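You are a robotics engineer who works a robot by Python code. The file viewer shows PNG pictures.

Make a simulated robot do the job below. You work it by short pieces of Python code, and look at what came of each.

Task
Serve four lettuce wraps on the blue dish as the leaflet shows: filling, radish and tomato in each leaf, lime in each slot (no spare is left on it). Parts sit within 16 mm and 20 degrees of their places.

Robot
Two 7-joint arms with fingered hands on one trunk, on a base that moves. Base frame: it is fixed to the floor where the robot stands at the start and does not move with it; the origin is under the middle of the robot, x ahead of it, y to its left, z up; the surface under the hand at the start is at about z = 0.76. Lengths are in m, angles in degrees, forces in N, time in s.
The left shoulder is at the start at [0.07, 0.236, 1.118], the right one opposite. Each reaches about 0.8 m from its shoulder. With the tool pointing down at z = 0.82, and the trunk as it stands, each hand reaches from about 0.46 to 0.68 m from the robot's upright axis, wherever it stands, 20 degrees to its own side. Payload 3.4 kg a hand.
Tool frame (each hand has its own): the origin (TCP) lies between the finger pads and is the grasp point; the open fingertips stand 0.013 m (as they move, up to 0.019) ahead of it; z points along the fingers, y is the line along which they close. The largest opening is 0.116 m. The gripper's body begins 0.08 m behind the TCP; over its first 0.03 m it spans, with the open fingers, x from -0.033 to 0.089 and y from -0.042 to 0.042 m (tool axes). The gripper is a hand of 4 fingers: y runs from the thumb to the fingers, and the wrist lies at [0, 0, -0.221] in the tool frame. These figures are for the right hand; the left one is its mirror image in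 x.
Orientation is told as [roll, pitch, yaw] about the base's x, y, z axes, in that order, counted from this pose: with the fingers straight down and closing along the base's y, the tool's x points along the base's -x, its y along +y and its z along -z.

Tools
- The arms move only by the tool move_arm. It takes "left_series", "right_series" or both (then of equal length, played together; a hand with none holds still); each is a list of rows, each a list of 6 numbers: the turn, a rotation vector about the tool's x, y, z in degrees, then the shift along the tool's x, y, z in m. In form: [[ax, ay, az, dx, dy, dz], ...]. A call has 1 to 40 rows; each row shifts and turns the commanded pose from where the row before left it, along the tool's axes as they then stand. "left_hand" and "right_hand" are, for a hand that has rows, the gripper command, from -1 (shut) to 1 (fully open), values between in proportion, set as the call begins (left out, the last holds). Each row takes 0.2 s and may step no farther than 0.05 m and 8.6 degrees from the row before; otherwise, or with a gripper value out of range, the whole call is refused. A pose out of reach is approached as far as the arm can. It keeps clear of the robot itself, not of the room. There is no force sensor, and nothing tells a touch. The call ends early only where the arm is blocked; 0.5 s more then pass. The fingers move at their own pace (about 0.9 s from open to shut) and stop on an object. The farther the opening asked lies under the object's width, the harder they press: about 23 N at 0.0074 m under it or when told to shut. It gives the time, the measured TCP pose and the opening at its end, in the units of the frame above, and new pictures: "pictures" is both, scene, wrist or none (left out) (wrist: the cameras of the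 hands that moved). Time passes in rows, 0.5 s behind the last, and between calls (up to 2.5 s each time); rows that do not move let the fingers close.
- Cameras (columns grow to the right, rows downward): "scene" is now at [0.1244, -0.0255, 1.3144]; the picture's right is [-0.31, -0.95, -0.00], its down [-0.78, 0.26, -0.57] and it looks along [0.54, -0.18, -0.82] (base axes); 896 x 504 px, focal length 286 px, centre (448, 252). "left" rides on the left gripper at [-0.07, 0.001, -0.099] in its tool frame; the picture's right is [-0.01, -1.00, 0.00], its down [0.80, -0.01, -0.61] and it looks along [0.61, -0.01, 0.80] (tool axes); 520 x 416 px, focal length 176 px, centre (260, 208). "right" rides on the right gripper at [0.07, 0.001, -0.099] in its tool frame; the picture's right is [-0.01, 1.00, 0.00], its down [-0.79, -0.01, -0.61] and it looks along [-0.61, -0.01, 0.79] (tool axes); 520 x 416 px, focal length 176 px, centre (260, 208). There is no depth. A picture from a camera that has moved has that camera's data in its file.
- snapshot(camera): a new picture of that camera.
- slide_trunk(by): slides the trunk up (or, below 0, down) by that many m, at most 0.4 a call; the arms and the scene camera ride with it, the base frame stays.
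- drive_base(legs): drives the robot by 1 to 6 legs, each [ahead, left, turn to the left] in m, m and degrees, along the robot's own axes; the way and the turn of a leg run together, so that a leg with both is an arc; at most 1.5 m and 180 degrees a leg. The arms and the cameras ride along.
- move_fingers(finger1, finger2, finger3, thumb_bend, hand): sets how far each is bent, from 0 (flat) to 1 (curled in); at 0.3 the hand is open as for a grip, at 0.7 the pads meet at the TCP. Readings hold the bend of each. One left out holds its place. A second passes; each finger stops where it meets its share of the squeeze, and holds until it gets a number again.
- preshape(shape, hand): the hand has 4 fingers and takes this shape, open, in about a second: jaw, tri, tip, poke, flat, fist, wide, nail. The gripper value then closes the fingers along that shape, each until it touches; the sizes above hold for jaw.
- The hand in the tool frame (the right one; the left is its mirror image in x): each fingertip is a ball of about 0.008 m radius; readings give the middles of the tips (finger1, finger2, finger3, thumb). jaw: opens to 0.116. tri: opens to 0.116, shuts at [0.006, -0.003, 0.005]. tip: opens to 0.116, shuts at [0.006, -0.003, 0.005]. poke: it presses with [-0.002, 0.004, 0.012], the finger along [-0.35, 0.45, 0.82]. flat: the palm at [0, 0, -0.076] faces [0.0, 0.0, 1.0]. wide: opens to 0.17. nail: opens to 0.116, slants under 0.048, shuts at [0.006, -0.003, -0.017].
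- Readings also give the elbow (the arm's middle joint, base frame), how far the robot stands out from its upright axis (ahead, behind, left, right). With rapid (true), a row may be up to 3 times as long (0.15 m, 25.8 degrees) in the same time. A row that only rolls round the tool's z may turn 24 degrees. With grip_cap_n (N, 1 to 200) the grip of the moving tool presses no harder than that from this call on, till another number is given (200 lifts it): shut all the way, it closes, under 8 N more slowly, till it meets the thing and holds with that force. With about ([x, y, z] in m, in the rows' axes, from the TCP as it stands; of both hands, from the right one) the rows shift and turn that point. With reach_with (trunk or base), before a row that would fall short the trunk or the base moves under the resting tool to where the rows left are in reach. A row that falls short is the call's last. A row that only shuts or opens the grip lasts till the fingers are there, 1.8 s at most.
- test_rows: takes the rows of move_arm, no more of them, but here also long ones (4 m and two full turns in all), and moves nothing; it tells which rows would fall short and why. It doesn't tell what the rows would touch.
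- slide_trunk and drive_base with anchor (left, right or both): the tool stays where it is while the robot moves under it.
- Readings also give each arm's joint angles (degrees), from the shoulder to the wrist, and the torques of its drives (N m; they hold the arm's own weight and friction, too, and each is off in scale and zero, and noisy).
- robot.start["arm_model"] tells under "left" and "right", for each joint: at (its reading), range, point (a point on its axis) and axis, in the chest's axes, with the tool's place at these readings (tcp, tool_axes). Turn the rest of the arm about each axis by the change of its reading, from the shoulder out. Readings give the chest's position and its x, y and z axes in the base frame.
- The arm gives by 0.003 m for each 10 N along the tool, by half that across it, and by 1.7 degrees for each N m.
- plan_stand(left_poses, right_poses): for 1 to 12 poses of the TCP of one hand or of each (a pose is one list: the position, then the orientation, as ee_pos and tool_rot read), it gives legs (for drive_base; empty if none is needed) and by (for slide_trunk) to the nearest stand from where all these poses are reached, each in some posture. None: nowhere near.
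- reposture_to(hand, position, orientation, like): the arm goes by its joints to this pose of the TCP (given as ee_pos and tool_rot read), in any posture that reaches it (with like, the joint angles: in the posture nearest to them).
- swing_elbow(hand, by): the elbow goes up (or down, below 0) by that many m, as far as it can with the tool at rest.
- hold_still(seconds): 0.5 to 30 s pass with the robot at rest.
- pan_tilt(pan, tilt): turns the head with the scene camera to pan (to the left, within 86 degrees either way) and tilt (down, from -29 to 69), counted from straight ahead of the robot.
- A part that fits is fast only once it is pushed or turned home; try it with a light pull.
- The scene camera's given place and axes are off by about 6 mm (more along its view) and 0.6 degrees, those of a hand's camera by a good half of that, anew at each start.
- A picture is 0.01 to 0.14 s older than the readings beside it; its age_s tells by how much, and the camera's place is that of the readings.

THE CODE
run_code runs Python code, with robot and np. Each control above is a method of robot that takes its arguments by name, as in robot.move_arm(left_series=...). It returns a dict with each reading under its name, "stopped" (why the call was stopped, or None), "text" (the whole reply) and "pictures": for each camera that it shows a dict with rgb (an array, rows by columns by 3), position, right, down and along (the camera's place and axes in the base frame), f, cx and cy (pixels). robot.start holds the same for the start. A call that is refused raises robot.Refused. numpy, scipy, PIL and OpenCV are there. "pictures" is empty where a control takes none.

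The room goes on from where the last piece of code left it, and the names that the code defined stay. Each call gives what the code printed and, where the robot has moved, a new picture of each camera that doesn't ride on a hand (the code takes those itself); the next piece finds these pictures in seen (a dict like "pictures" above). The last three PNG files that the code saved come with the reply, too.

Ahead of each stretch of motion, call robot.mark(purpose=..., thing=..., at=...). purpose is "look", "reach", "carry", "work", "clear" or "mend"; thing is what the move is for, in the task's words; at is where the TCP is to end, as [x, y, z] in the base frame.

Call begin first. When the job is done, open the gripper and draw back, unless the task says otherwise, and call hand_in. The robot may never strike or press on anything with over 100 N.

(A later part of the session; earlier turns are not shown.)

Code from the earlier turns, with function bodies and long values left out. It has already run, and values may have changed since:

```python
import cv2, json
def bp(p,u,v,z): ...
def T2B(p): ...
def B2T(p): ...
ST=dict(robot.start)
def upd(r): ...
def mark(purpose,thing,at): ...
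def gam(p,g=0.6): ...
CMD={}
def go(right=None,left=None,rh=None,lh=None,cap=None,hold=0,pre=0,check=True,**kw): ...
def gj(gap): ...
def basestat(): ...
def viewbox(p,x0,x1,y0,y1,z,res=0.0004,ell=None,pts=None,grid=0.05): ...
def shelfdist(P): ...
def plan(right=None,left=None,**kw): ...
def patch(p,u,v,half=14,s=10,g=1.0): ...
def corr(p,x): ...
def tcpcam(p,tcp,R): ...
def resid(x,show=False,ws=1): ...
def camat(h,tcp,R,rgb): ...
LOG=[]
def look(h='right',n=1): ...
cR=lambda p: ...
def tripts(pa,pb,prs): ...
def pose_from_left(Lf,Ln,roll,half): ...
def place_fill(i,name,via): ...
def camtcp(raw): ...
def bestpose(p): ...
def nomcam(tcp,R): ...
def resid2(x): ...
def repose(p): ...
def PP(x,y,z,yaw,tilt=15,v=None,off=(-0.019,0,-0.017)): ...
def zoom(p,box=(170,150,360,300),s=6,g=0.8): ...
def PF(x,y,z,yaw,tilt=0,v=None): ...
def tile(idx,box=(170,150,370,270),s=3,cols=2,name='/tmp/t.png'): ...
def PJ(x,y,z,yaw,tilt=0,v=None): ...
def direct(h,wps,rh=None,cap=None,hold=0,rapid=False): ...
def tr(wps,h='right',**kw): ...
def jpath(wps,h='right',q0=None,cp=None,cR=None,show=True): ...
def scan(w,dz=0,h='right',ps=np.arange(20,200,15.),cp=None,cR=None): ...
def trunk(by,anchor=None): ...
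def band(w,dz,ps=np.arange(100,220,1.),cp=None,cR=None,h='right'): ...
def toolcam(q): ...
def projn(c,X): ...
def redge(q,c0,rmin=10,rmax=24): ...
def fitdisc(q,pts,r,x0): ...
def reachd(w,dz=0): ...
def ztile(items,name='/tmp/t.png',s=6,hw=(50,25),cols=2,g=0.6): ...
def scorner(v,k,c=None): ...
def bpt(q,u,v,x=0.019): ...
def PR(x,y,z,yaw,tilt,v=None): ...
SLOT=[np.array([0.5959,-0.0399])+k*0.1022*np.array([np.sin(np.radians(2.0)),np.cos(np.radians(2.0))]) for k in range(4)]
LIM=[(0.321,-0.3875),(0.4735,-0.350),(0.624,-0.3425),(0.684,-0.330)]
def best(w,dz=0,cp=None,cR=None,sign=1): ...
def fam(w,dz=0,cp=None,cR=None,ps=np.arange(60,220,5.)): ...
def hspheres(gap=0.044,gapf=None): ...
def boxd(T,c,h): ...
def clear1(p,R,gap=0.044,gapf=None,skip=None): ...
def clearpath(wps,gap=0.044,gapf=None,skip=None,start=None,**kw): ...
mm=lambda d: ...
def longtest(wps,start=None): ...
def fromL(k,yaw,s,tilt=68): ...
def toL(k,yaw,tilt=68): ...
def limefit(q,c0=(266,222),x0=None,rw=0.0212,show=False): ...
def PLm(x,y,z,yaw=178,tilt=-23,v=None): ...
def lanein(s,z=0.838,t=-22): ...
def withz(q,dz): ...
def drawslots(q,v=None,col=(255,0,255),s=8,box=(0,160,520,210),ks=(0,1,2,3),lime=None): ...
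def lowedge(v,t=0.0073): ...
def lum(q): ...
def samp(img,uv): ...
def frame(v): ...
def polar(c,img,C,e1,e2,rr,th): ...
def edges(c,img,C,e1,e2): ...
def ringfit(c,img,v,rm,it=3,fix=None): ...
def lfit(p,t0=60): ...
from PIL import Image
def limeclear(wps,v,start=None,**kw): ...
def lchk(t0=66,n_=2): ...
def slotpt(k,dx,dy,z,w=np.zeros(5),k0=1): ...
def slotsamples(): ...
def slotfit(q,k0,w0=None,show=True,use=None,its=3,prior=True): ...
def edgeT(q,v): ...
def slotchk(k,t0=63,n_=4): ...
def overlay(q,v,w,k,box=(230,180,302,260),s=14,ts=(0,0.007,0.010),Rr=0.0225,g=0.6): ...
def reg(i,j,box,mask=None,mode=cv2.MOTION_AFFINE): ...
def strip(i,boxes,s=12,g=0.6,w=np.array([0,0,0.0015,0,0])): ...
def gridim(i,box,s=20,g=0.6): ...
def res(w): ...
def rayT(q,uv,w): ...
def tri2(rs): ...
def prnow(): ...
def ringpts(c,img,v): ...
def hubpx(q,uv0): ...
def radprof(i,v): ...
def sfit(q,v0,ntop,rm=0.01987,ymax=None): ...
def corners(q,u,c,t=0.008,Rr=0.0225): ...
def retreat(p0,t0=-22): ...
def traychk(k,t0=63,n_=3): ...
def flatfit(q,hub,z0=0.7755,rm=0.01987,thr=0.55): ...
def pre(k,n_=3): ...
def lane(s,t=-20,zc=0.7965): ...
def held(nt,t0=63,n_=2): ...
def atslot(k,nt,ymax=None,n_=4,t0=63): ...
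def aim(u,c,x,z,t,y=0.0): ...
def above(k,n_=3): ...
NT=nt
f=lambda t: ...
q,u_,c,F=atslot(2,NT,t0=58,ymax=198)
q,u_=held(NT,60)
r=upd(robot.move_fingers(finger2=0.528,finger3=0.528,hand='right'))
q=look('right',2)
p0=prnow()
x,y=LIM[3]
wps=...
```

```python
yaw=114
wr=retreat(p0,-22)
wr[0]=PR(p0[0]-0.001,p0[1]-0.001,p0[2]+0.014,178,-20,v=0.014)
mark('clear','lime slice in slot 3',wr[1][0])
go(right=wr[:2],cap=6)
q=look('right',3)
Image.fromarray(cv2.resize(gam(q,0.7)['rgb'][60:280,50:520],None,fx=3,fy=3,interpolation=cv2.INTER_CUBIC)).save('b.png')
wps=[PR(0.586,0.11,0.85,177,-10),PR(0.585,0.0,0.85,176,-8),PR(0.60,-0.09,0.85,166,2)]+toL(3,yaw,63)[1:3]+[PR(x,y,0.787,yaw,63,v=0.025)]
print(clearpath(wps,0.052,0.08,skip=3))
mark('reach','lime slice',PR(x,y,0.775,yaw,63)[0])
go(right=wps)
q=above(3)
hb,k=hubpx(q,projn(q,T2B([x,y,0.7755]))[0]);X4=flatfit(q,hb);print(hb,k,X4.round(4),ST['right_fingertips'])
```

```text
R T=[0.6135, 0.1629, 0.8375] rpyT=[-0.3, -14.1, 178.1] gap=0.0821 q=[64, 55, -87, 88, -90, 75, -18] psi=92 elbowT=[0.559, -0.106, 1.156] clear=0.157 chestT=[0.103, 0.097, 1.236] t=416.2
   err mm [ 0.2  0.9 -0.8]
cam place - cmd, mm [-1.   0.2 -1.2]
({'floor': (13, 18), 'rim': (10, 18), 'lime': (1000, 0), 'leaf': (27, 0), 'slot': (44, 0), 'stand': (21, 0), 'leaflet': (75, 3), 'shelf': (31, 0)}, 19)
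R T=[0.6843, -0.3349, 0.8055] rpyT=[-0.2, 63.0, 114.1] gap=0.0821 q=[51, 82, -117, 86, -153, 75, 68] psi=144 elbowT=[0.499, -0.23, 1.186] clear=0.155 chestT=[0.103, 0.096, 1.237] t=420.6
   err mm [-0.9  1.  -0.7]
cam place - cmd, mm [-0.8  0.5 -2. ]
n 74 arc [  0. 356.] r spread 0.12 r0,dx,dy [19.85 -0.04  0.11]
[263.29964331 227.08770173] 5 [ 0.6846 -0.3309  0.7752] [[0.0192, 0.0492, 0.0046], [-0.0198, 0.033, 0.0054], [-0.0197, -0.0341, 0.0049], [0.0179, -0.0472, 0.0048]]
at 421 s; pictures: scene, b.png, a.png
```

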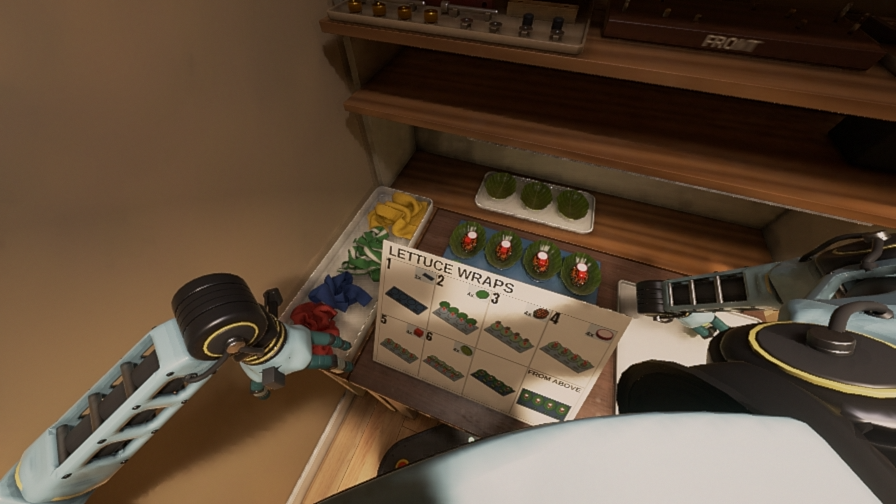

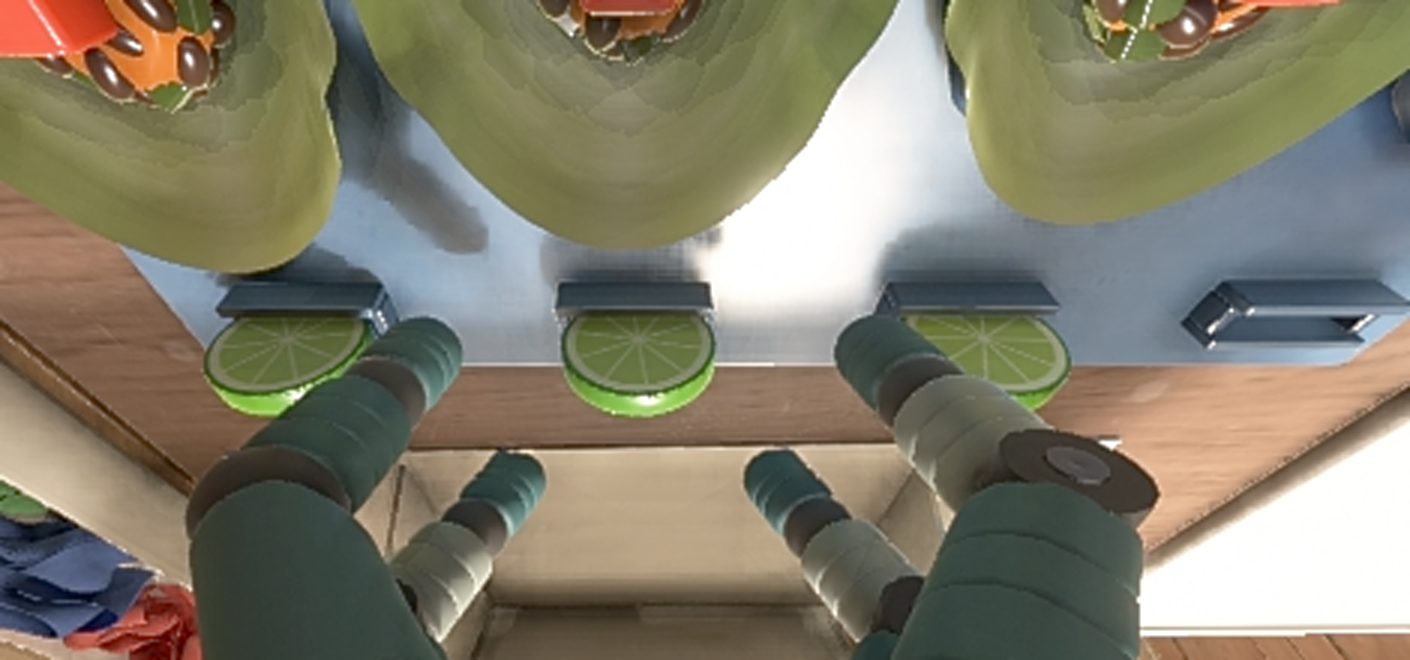

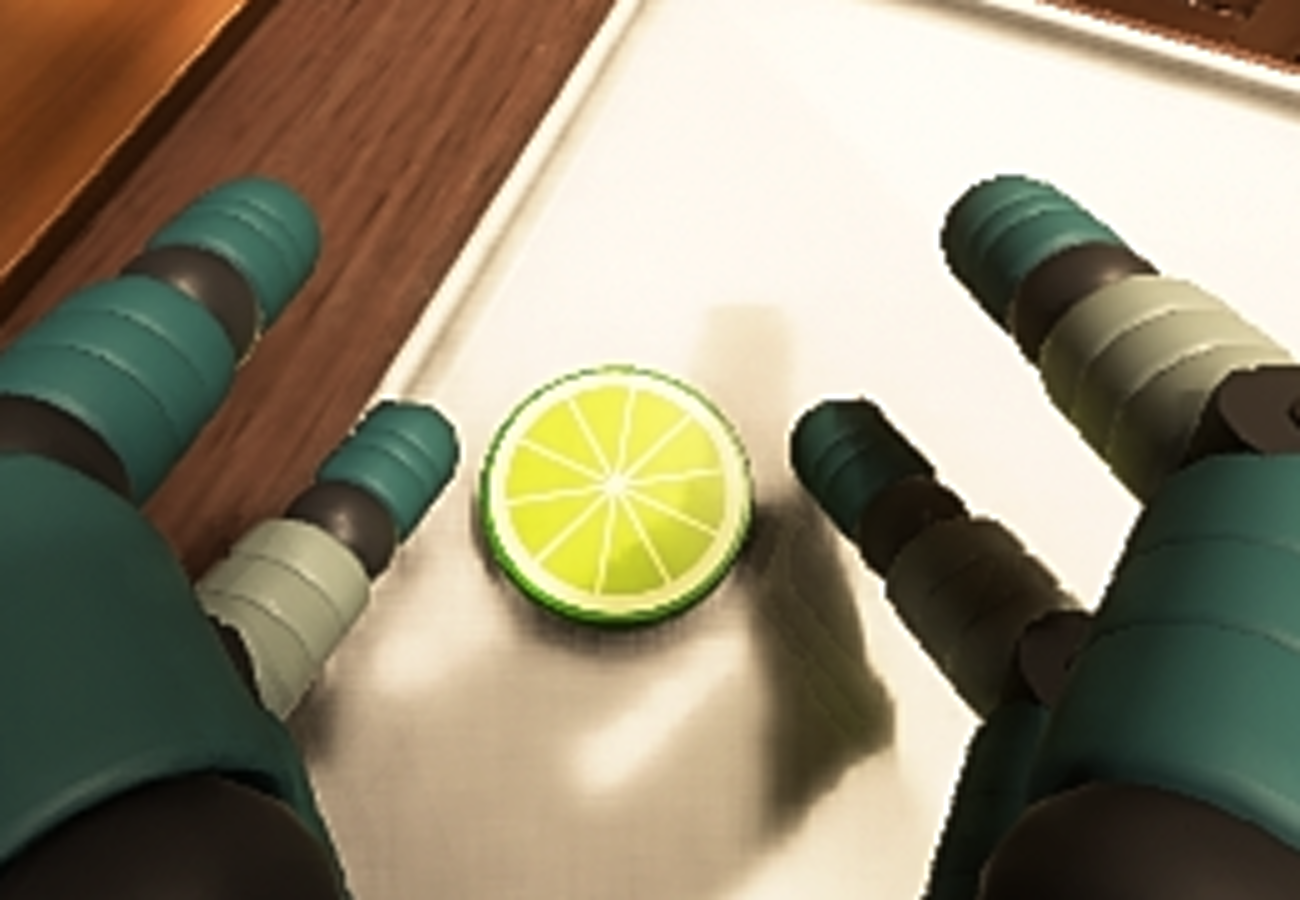

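```python
for uv in ((500,228),(420,345),(590,70)):
    print('rim top',B2T(bp(q,140+uv[0]/5,130+uv[1]/5,0.7765)).round(4))
for uv in ((455,360),(530,232)):
    print('rim foot',B2T(bp(q,140+uv[0]/5,130+uv[1]/5,0.7675)).round(4))
Image.fromarray(cv2.resize(gam(q,2.2)['rgb'][150:260,190:300],None,fx=9,fy=9,interpolation=cv2.INTER_CUBIC)).save('a.png')
```

```text
rim top [ 0.7255 -0.3691  0.7765]
rim top [ 0.7272 -0.3405  0.7765]
rim top [ 0.7264 -0.413   0.7765]
rim foot [ 0.7235 -0.344   0.7675]
rim foot [ 0.7233 -0.3761  0.7675]
at 421 s; pictures: a.png
```

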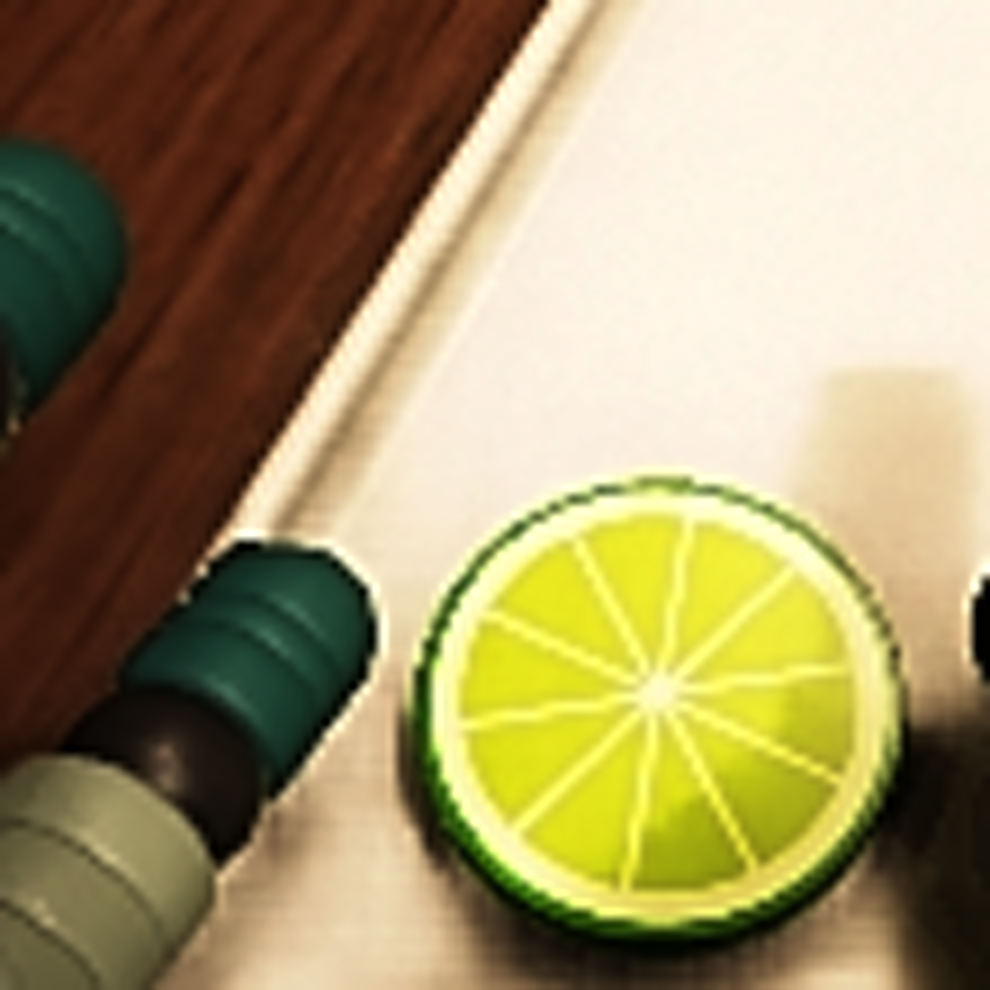

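```python
yaw=118;ey=np.array([-np.sin(np.radians(yaw)),np.cos(np.radians(yaw)),0]);c_=X4+0.0013*ey
wps=[PR(c_[0],c_[1]-0.0003,0.783,117,63),PR(*c_[:2],0.7785,yaw,63),PR(*c_[:2],0.7746,yaw,63)]
mark('reach','lime slice',wps[-1][0])
direct('right',wps,cap=6)
q,nt=pre(3)
```

```text
R T=[0.6867, -0.3351, 0.7943] rpyT=[0.1, 63.1, 118.1] gap=0.0821 q=[48, 80, -118, 85, -156, 72, 70] psi=148 elbowT=[0.501, -0.223, 1.178] clear=0.152 chestT=[0.102, 0.096, 1.237] t=421.7
   err mm [1.3 0.2 0.5] tips [[0.0192, 0.0492, 0.0046], [-0.0191, 0.0334, 0.0049], [-0.0197, -0.0341, 0.0049], [0.0179, -0.0472, 0.0048]]
cam place - cmd, mm [ 1.1 -0.5 -1.6]
n 72 arc [  0. 356.] r spread 0.12 r0,dx,dy [19.86 -0.04  0.12]
hub [264.28 221.52] 5 top [ 0.6841 -0.3308  0.7749] top - balls: n 0.31 d -0.31 y -0.90
at 422 s; pictures: scene, a.png
```

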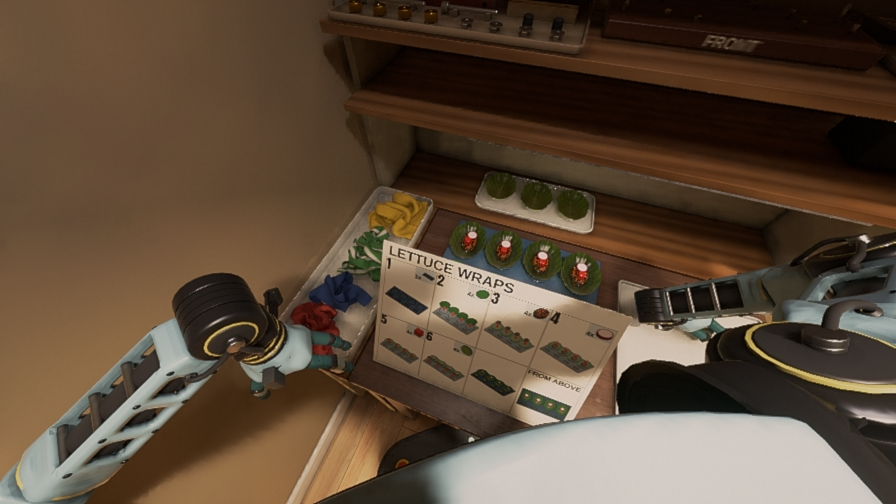

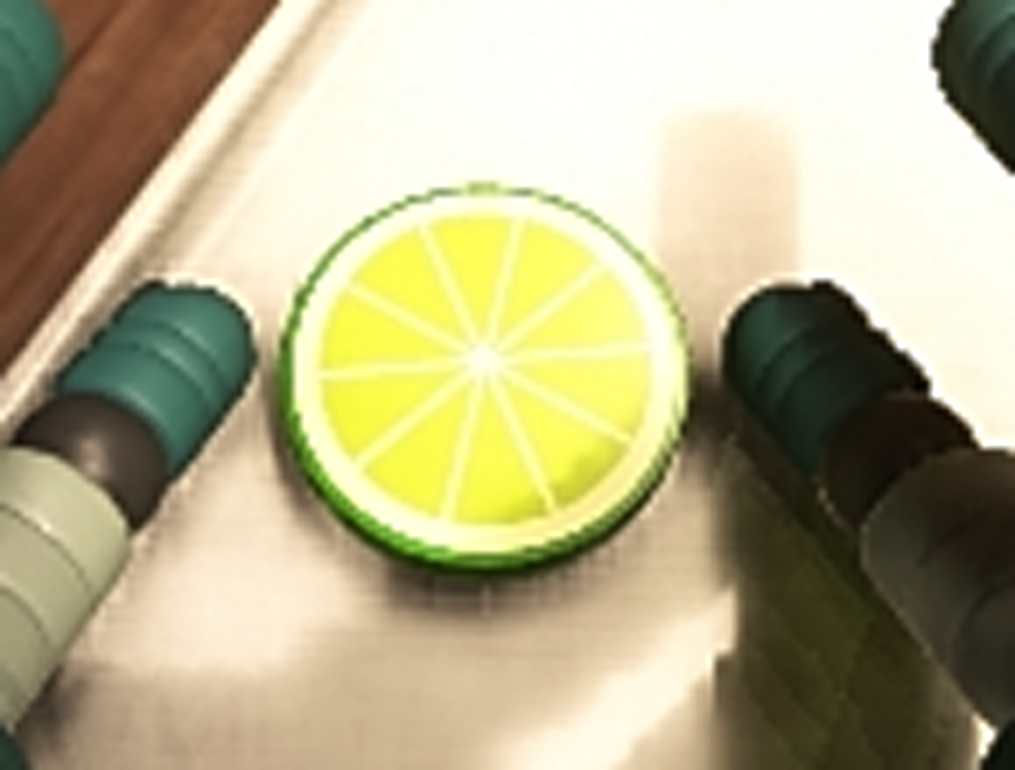

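```python
NT=nt
r=upd(robot.move_fingers(finger2=0.60,finger3=0.60,hand='right'))
print(ST['right_bend'],ST['right_fingertips'],ST['time_s'],r['stopped'])
q,u_=held(NT)
```

```text
[0.42, 0.53, 0.52, 0.41] [[0.0192, 0.0492, 0.0046], [-0.0189, 0.0329, 0.0033], [-0.0189, -0.0352, 0.0037], [0.0179, -0.0472, 0.0048]] 422.7 None
cam place - cmd, mm [ 0.3 -0.4 -2. ]
d -0.20 y -1.34 tilt 63.0 sy 1.005 res 0.052 [[-0.0189, 0.0329, 0.0033], [-0.0189, -0.0352, 0.0037]]
at 423 s; pictures: scene, a.png
```

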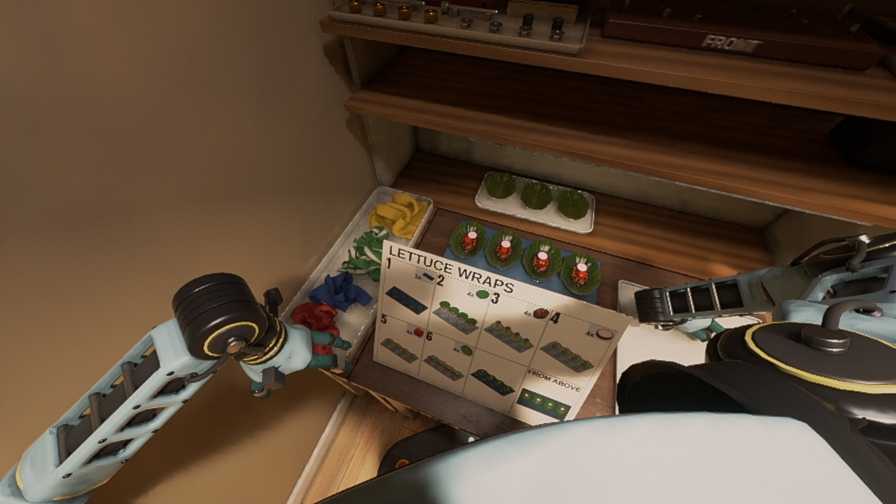

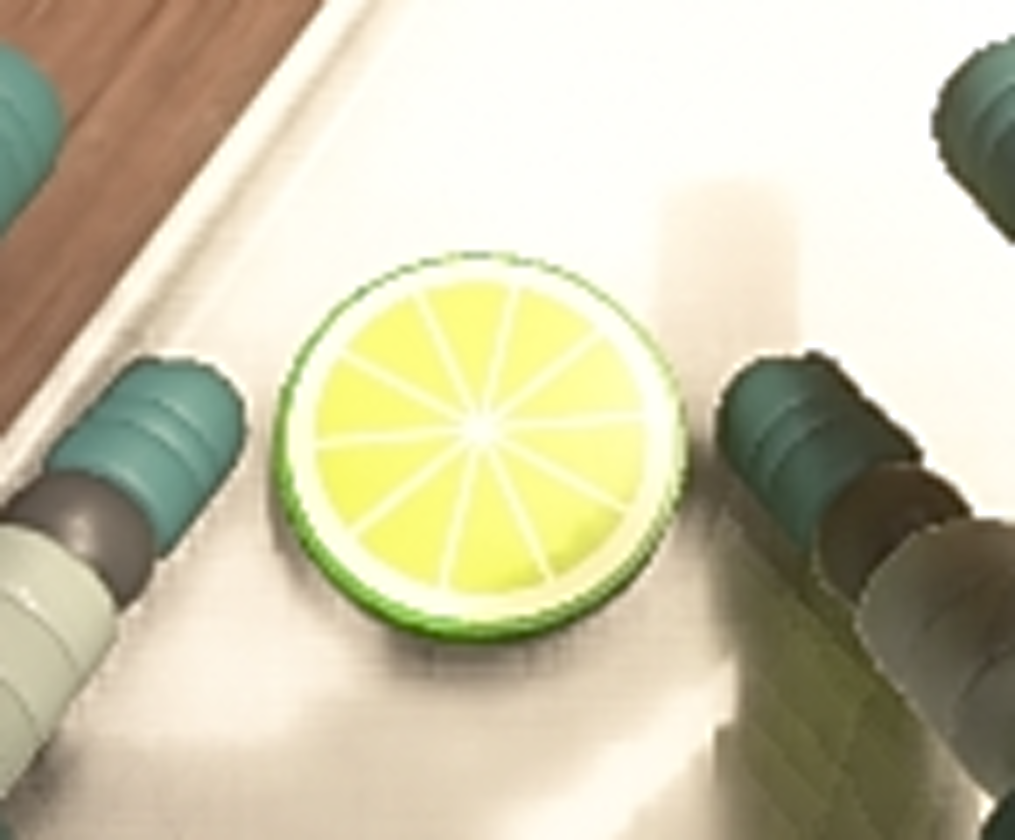

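```python
direct('right',[PR(*c_[:2],0.7758,yaw,63)])
print(ST['right_bend'])
q,nt=pre(3);NT=nt
```

```text
R T=[0.6856, -0.3343, 0.7933] rpyT=[0.3, 63.1, 118.4] gap=0.0821 q=[49, 80, -118, 86, -156, 72, 70] psi=147 elbowT=[0.501, -0.228, 1.182] clear=0.150 chestT=[0.103, 0.096, 1.237] t=423.6
   err mm [ 0.2  0.9 -1.7] tips [[0.0192, 0.0492, 0.0046], [-0.0189, 0.0325, 0.0053], [-0.0189, -0.0352, 0.0037], [0.0179, -0.0472, 0.0048]]
[0.42, 0.54, 0.51, 0.41]
cam place - cmd, mm [ 0.4 -0.6 -3. ]
n 71 arc [  0. 356.] r spread 0.13 r0,dx,dy [19.86 -0.06  0.12]
hub [263.92 221.44] 5 top [ 0.6845 -0.331   0.7755] top - balls: n -0.33 d 0.01 y -1.16
at 424 s; pictures: scene, a.png
```

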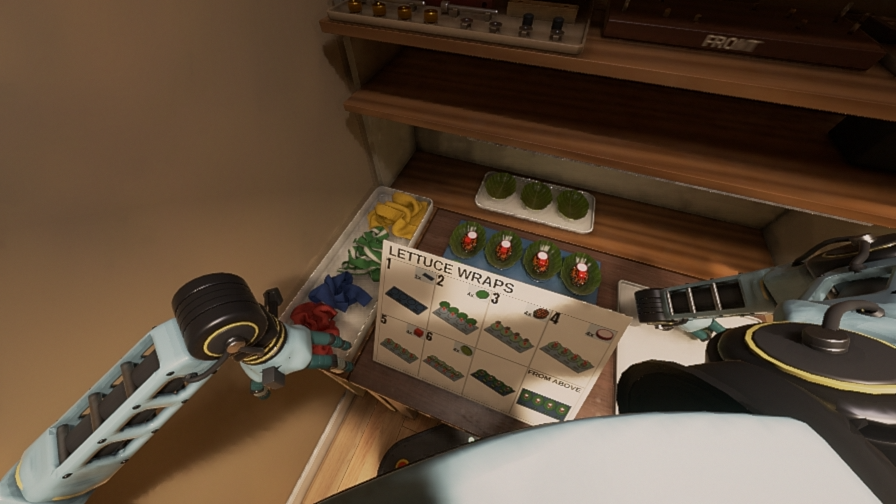

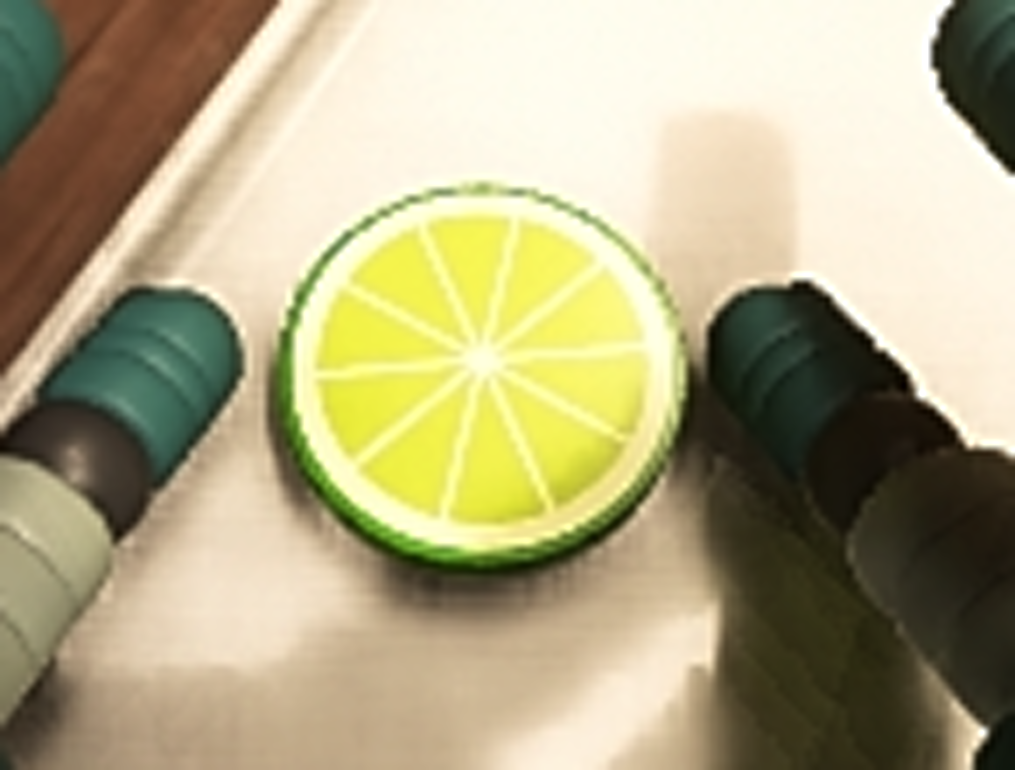

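```python
r=upd(robot.move_fingers(finger2=0.60,finger3=0.60,hand='right'))
print(ST['right_bend'],ST['right_fingertips'],ST['time_s'],r['stopped'])
q,u_=held(NT)
```

```text
[0.42, 0.57, 0.54, 0.41] [[0.0192, 0.0492, 0.0046], [-0.0193, 0.0269, 0.0047], [-0.0198, -0.0314, 0.0041], [0.0179, -0.0472, 0.0048]] 424.9 None
cam place - cmd, mm [ 0.3 -0.6 -2.9]
d -0.03 y -2.03 tilt 63.8 sy 0.990 res 0.045 [[-0.0193, 0.0269, 0.0047], [-0.0198, -0.0314, 0.0041]]
at 425 s; pictures: scene, a.png
```

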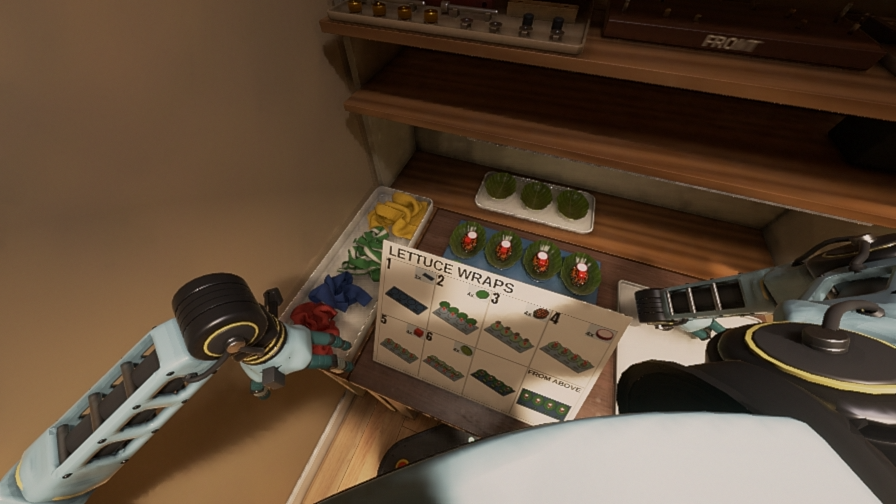

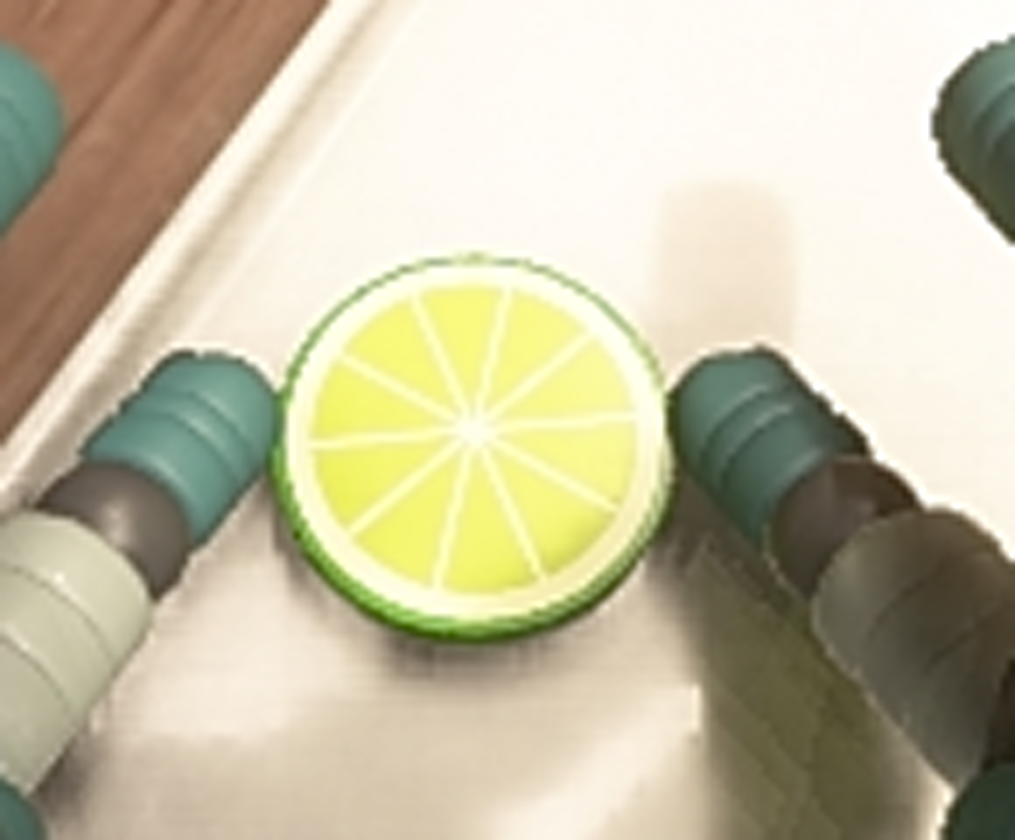

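```python
n,d,e=frame(u_);LOFF=u_[:3]+0.0225*d
ONTRAY=[];x,y=c_[:2];xs,ys=SLOT[0]
w1=[PR(x-0.001,y,0.797,116,62,v=0.012),PR(x-0.02,y+0.025,0.83,115,45),PR(0.615,-0.215,0.848,130,14)]
w3=[PR(0.588,-0.11,0.845,164,-6),PR(xs-0.008,ys-0.008,0.836,177,-17),PLm(xs+0.0014,ys+0.0005,0.7965,177.8,-22,v=0.014)]
print(tr(w1),'|',tr(w1+w3));print(clearpath(w1+w3,0.043,0.08));print(limeclear(w1+w3,u_))
mark('carry','lime slice to slot 1',w3[-1][0])
go(right=w1,cap=3)
q,u_=held(NT)
```

```text
10 rows: every row is in reach | 19 rows: every row is in reach
({'floor': (5, 0), 'rim': (10, 0), 'lime': (1000, 0), 'leaf': (15, 18), 'slot': (27, 18), 'stand': (37, 18), 'leaflet': (81, 16), 'shelf': (20, 17)}, 19)
{'slot': (11, 18), 'leaf': (38, 18), 'leaflet': (79, 15), 'zmin': (12, 0), 'stand': (59, 18)}
R T=[0.6271, -0.2282, 0.8564] rpyT=[0.1, 13.9, 129.9] gap=0.0821 q=[61, 116, -104, 115, -114, 49, 10] psi=123 elbowT=[0.396, -0.3, 1.274] clear=0.190 chestT=[0.103, 0.096, 1.234] t=427.5
   err mm [ 1.  0. -1.]
cam place - cmd, mm [ 1.  -0.3 -1.4]
d 0.14 y -2.19 tilt 62.0 sy 0.989 res 0.101 [[-0.0193, 0.0269, 0.0047], [-0.0198, -0.0314, 0.0041]]
at 428 s; pictures: scene, a.png
```

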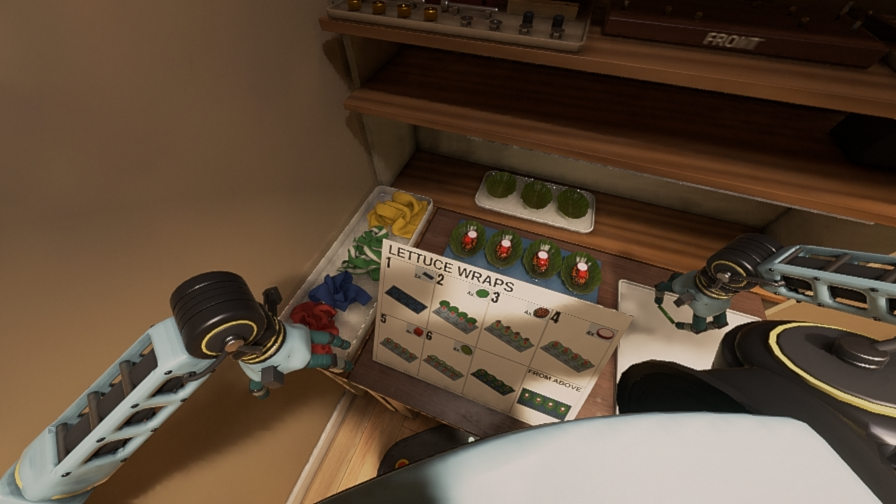

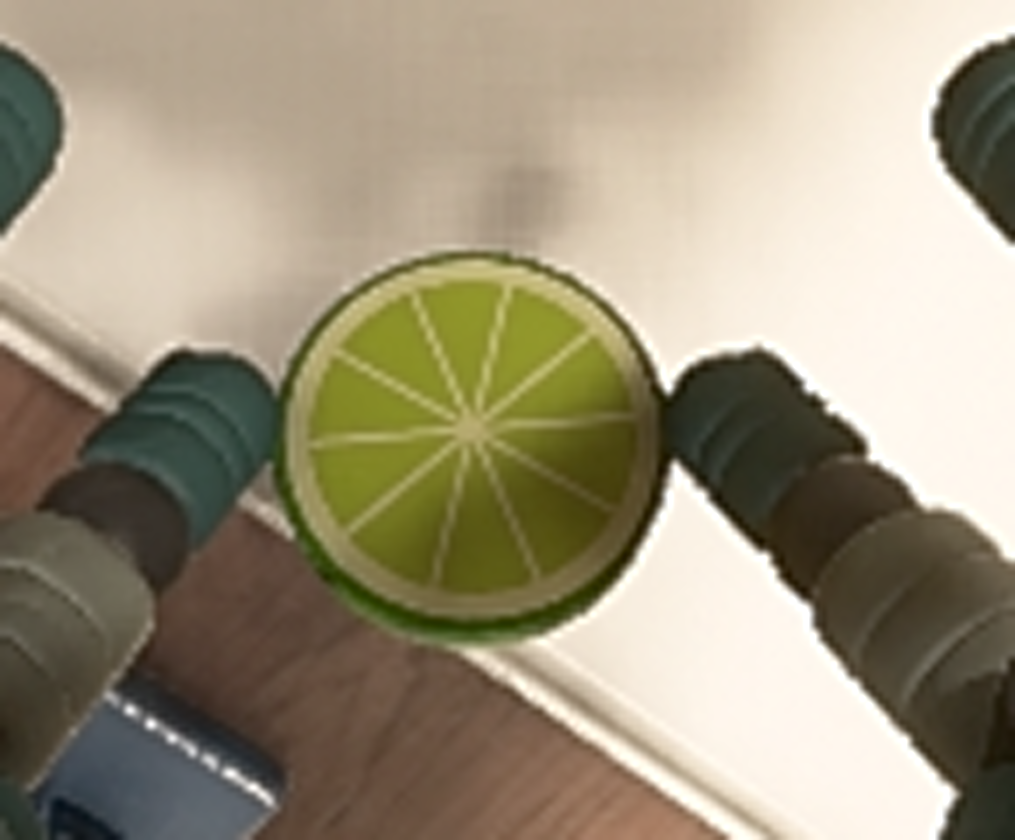

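```python
v=ringfit(toolcam(q),lum(q),np.array([-0.0198,-0.002,0.0058,np.radians(60),0]),0.0199,it=5);print((1000*v[0][:3]).round(2),np.degrees(v[0][3:]).round(1),v[3])
n,d,e=frame(u_);LOFF=u_[:3]+0.0225*d
w3=[PR(0.588,-0.11,0.845,164,-6),PR(xs-0.008,ys-0.008,0.836,177,-17),PLm(xs+0.0016,ys+0.0005,0.7965,177.8,-22,v=0.014)]
go(right=w3)
def atslot(k,nt,ymax=None,n_=4,t0=63,y0=-0.002):
    q=look('right',n_);v0=np.array([-0.0198,y0,0.006,np.radians(t0-3),0]);u,x_,e=sfit(q,v0,nt,ymax=ymax)
    v=ringfit(toolcam(q),lum(q),v0,0.0199,it=4)[0]
    print('d %.2f y %.2f tilt %.1f sy %.3f res %.3f side %.1f'%(1000*x_[0],1000*x_[1],np.degrees(x_[2]),x_[3],e,np.degrees(v[4])),ST['right_fingertips'][1:3])
    w_,c=slotfit(q,k,show=True);F,N,lean=corners(q,u,c);print('far corner',F.round(2),'near',N.round(2),'lean %.1f'%lean)
    a=gam(q,0.6)['rgb'][155:260,205:330].astype(np.uint8);Image.fromarray(cv2.resize(a,None,fx=9,fy=9,interpolation=cv2.INTER_CUBIC)).save('a.png');return q,u,c,F
q,u_,c,F=atslot(0,NT,t0=60)
```

```text
[-20.97  -2.26   7.05] [59.1 -0.1] 0.04876236367643352
R T=[0.6148, -0.0412, 0.8161] rpyT=[0.1, -21.9, 177.6] gap=0.0821 q=[60, 81, -96, 90, -77, 69, -46] psi=112 elbowT=[0.515, -0.213, 1.2] clear=0.178 chestT=[0.103, 0.097, 1.239] t=430.3
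   err mm [-0.   1.  -0.5]
cam place - cmd, mm [-0.6  1.  -2.8]
d 0.24 y -2.24 tilt 60.9 sy 0.982 res 0.035 side -0.0 [[-0.0193, 0.0269, 0.0047], [-0.0198, -0.0314, 0.0041]]
{'0fo': (13, -0.13), '0fi': (17, -0.23), '0ni': (17, 0.12), '0L': (9, 0.11), '0R': (9, -0.09), '1fo': (4, 0.47), '1fi': (2, -0.52), '1L': (9, -0.02), '2fo': (2, 0.13)}
mouth in cmd frame [ 0.5946 -0.0401  0.7866] w [-1.31 -0.21  2.03] [-0.24  0.08]
far corner [3.32 0.87 9.8 ] near [-4.61  0.87  8.81] lean 7.1
at 430 s; pictures: scene, b.png, a.png
```

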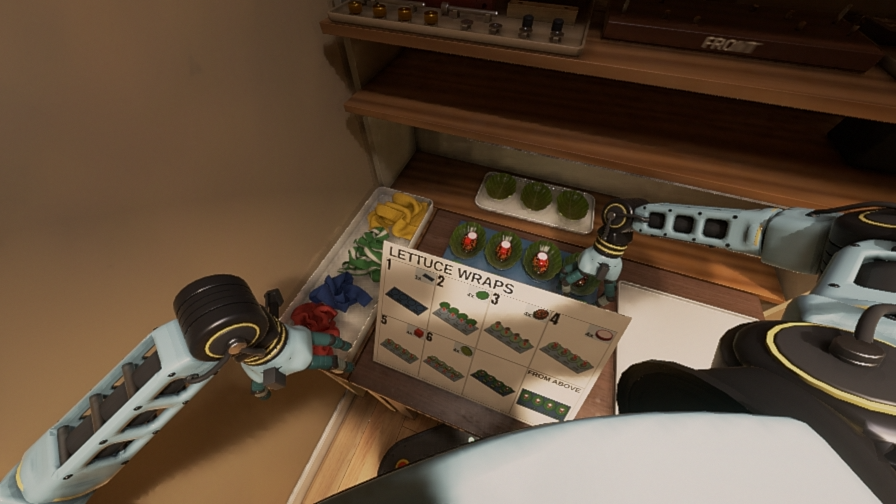

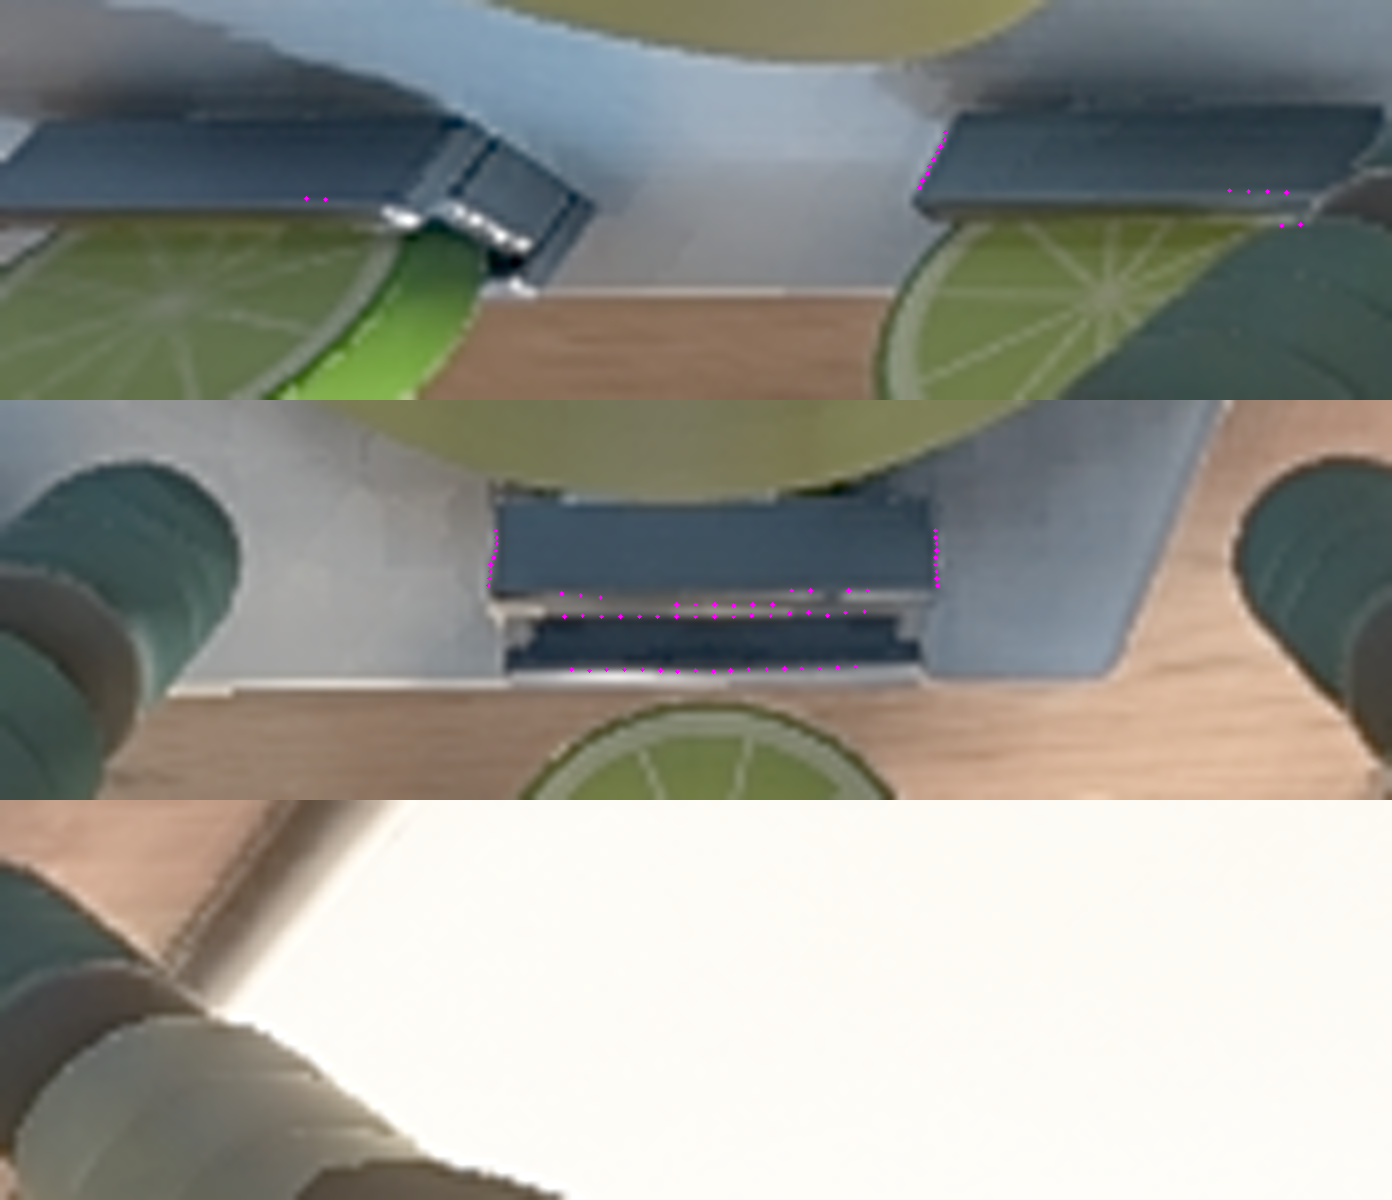

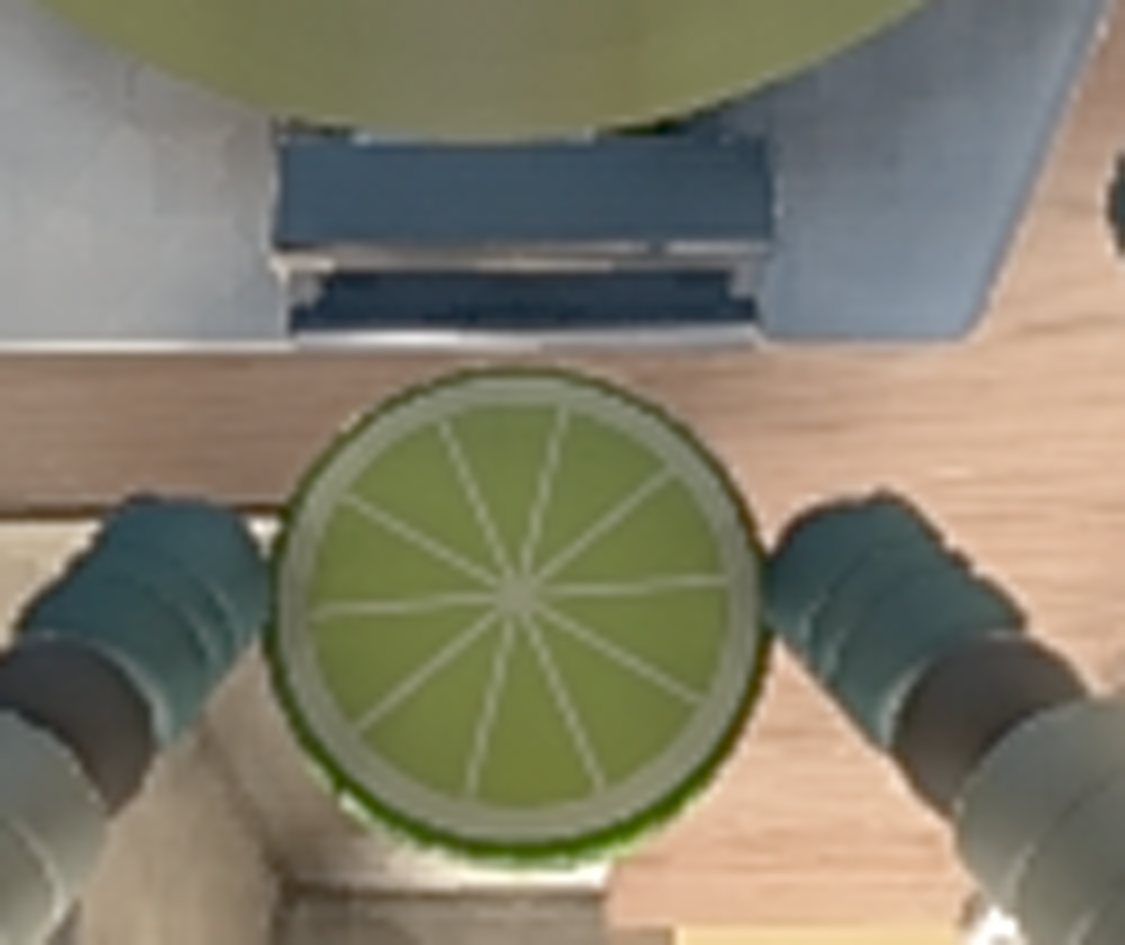

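```python
wps=[aim(u_,c,3.15,5.8,-21.2,0.4),aim(u_,c,3.05,2.6,-20.5)]
mark('carry','lime slice into slot 1',wps[-1][0])
direct('right',wps)
q,u_,c,F=atslot(0,NT,t0=60)
```

```text
R T=[0.6138, -0.0409, 0.8087] rpyT=[0.0, -20.9, 177.7] gap=0.0821 q=[59, 81, -96, 90, -78, 68, -46] psi=112 elbowT=[0.513, -0.214, 1.196] clear=0.173 chestT=[0.103, 0.097, 1.239] t=431.1
   err mm [-0.2  2.2 -1.1] tips [[0.0192, 0.0492, 0.0046], [-0.0193, 0.0269, 0.0047], [-0.0198, -0.0314, 0.0041], [0.0179, -0.0472, 0.0048]]
cam place - cmd, mm [ 0.  -0.4 -2.5]
d 0.25 y -2.24 tilt 60.4 sy 0.981 res 0.042 side -0.1 [[-0.0193, 0.0269, 0.0047], [-0.0198, -0.0314, 0.0041]]
{'0fo': (17, 0.1), '0fi': (17, -0.35), '0ni': (14, -0.21), '0L': (9, -0.03), '0R': (7, 0.02), '1fo': (4, -0.34), '1fi': (1, 0.31), '1L': (9, -0.01)}
mouth in cmd frame [ 0.5952 -0.04    0.7858] w [-0.7  -0.07  1.21] [0.74 0.44]
far corner [ 2.65 -0.17  3.43] near [-5.25 -0.17  2.16] lean 9.1
at 431 s; pictures: scene, b.png, a.png
```

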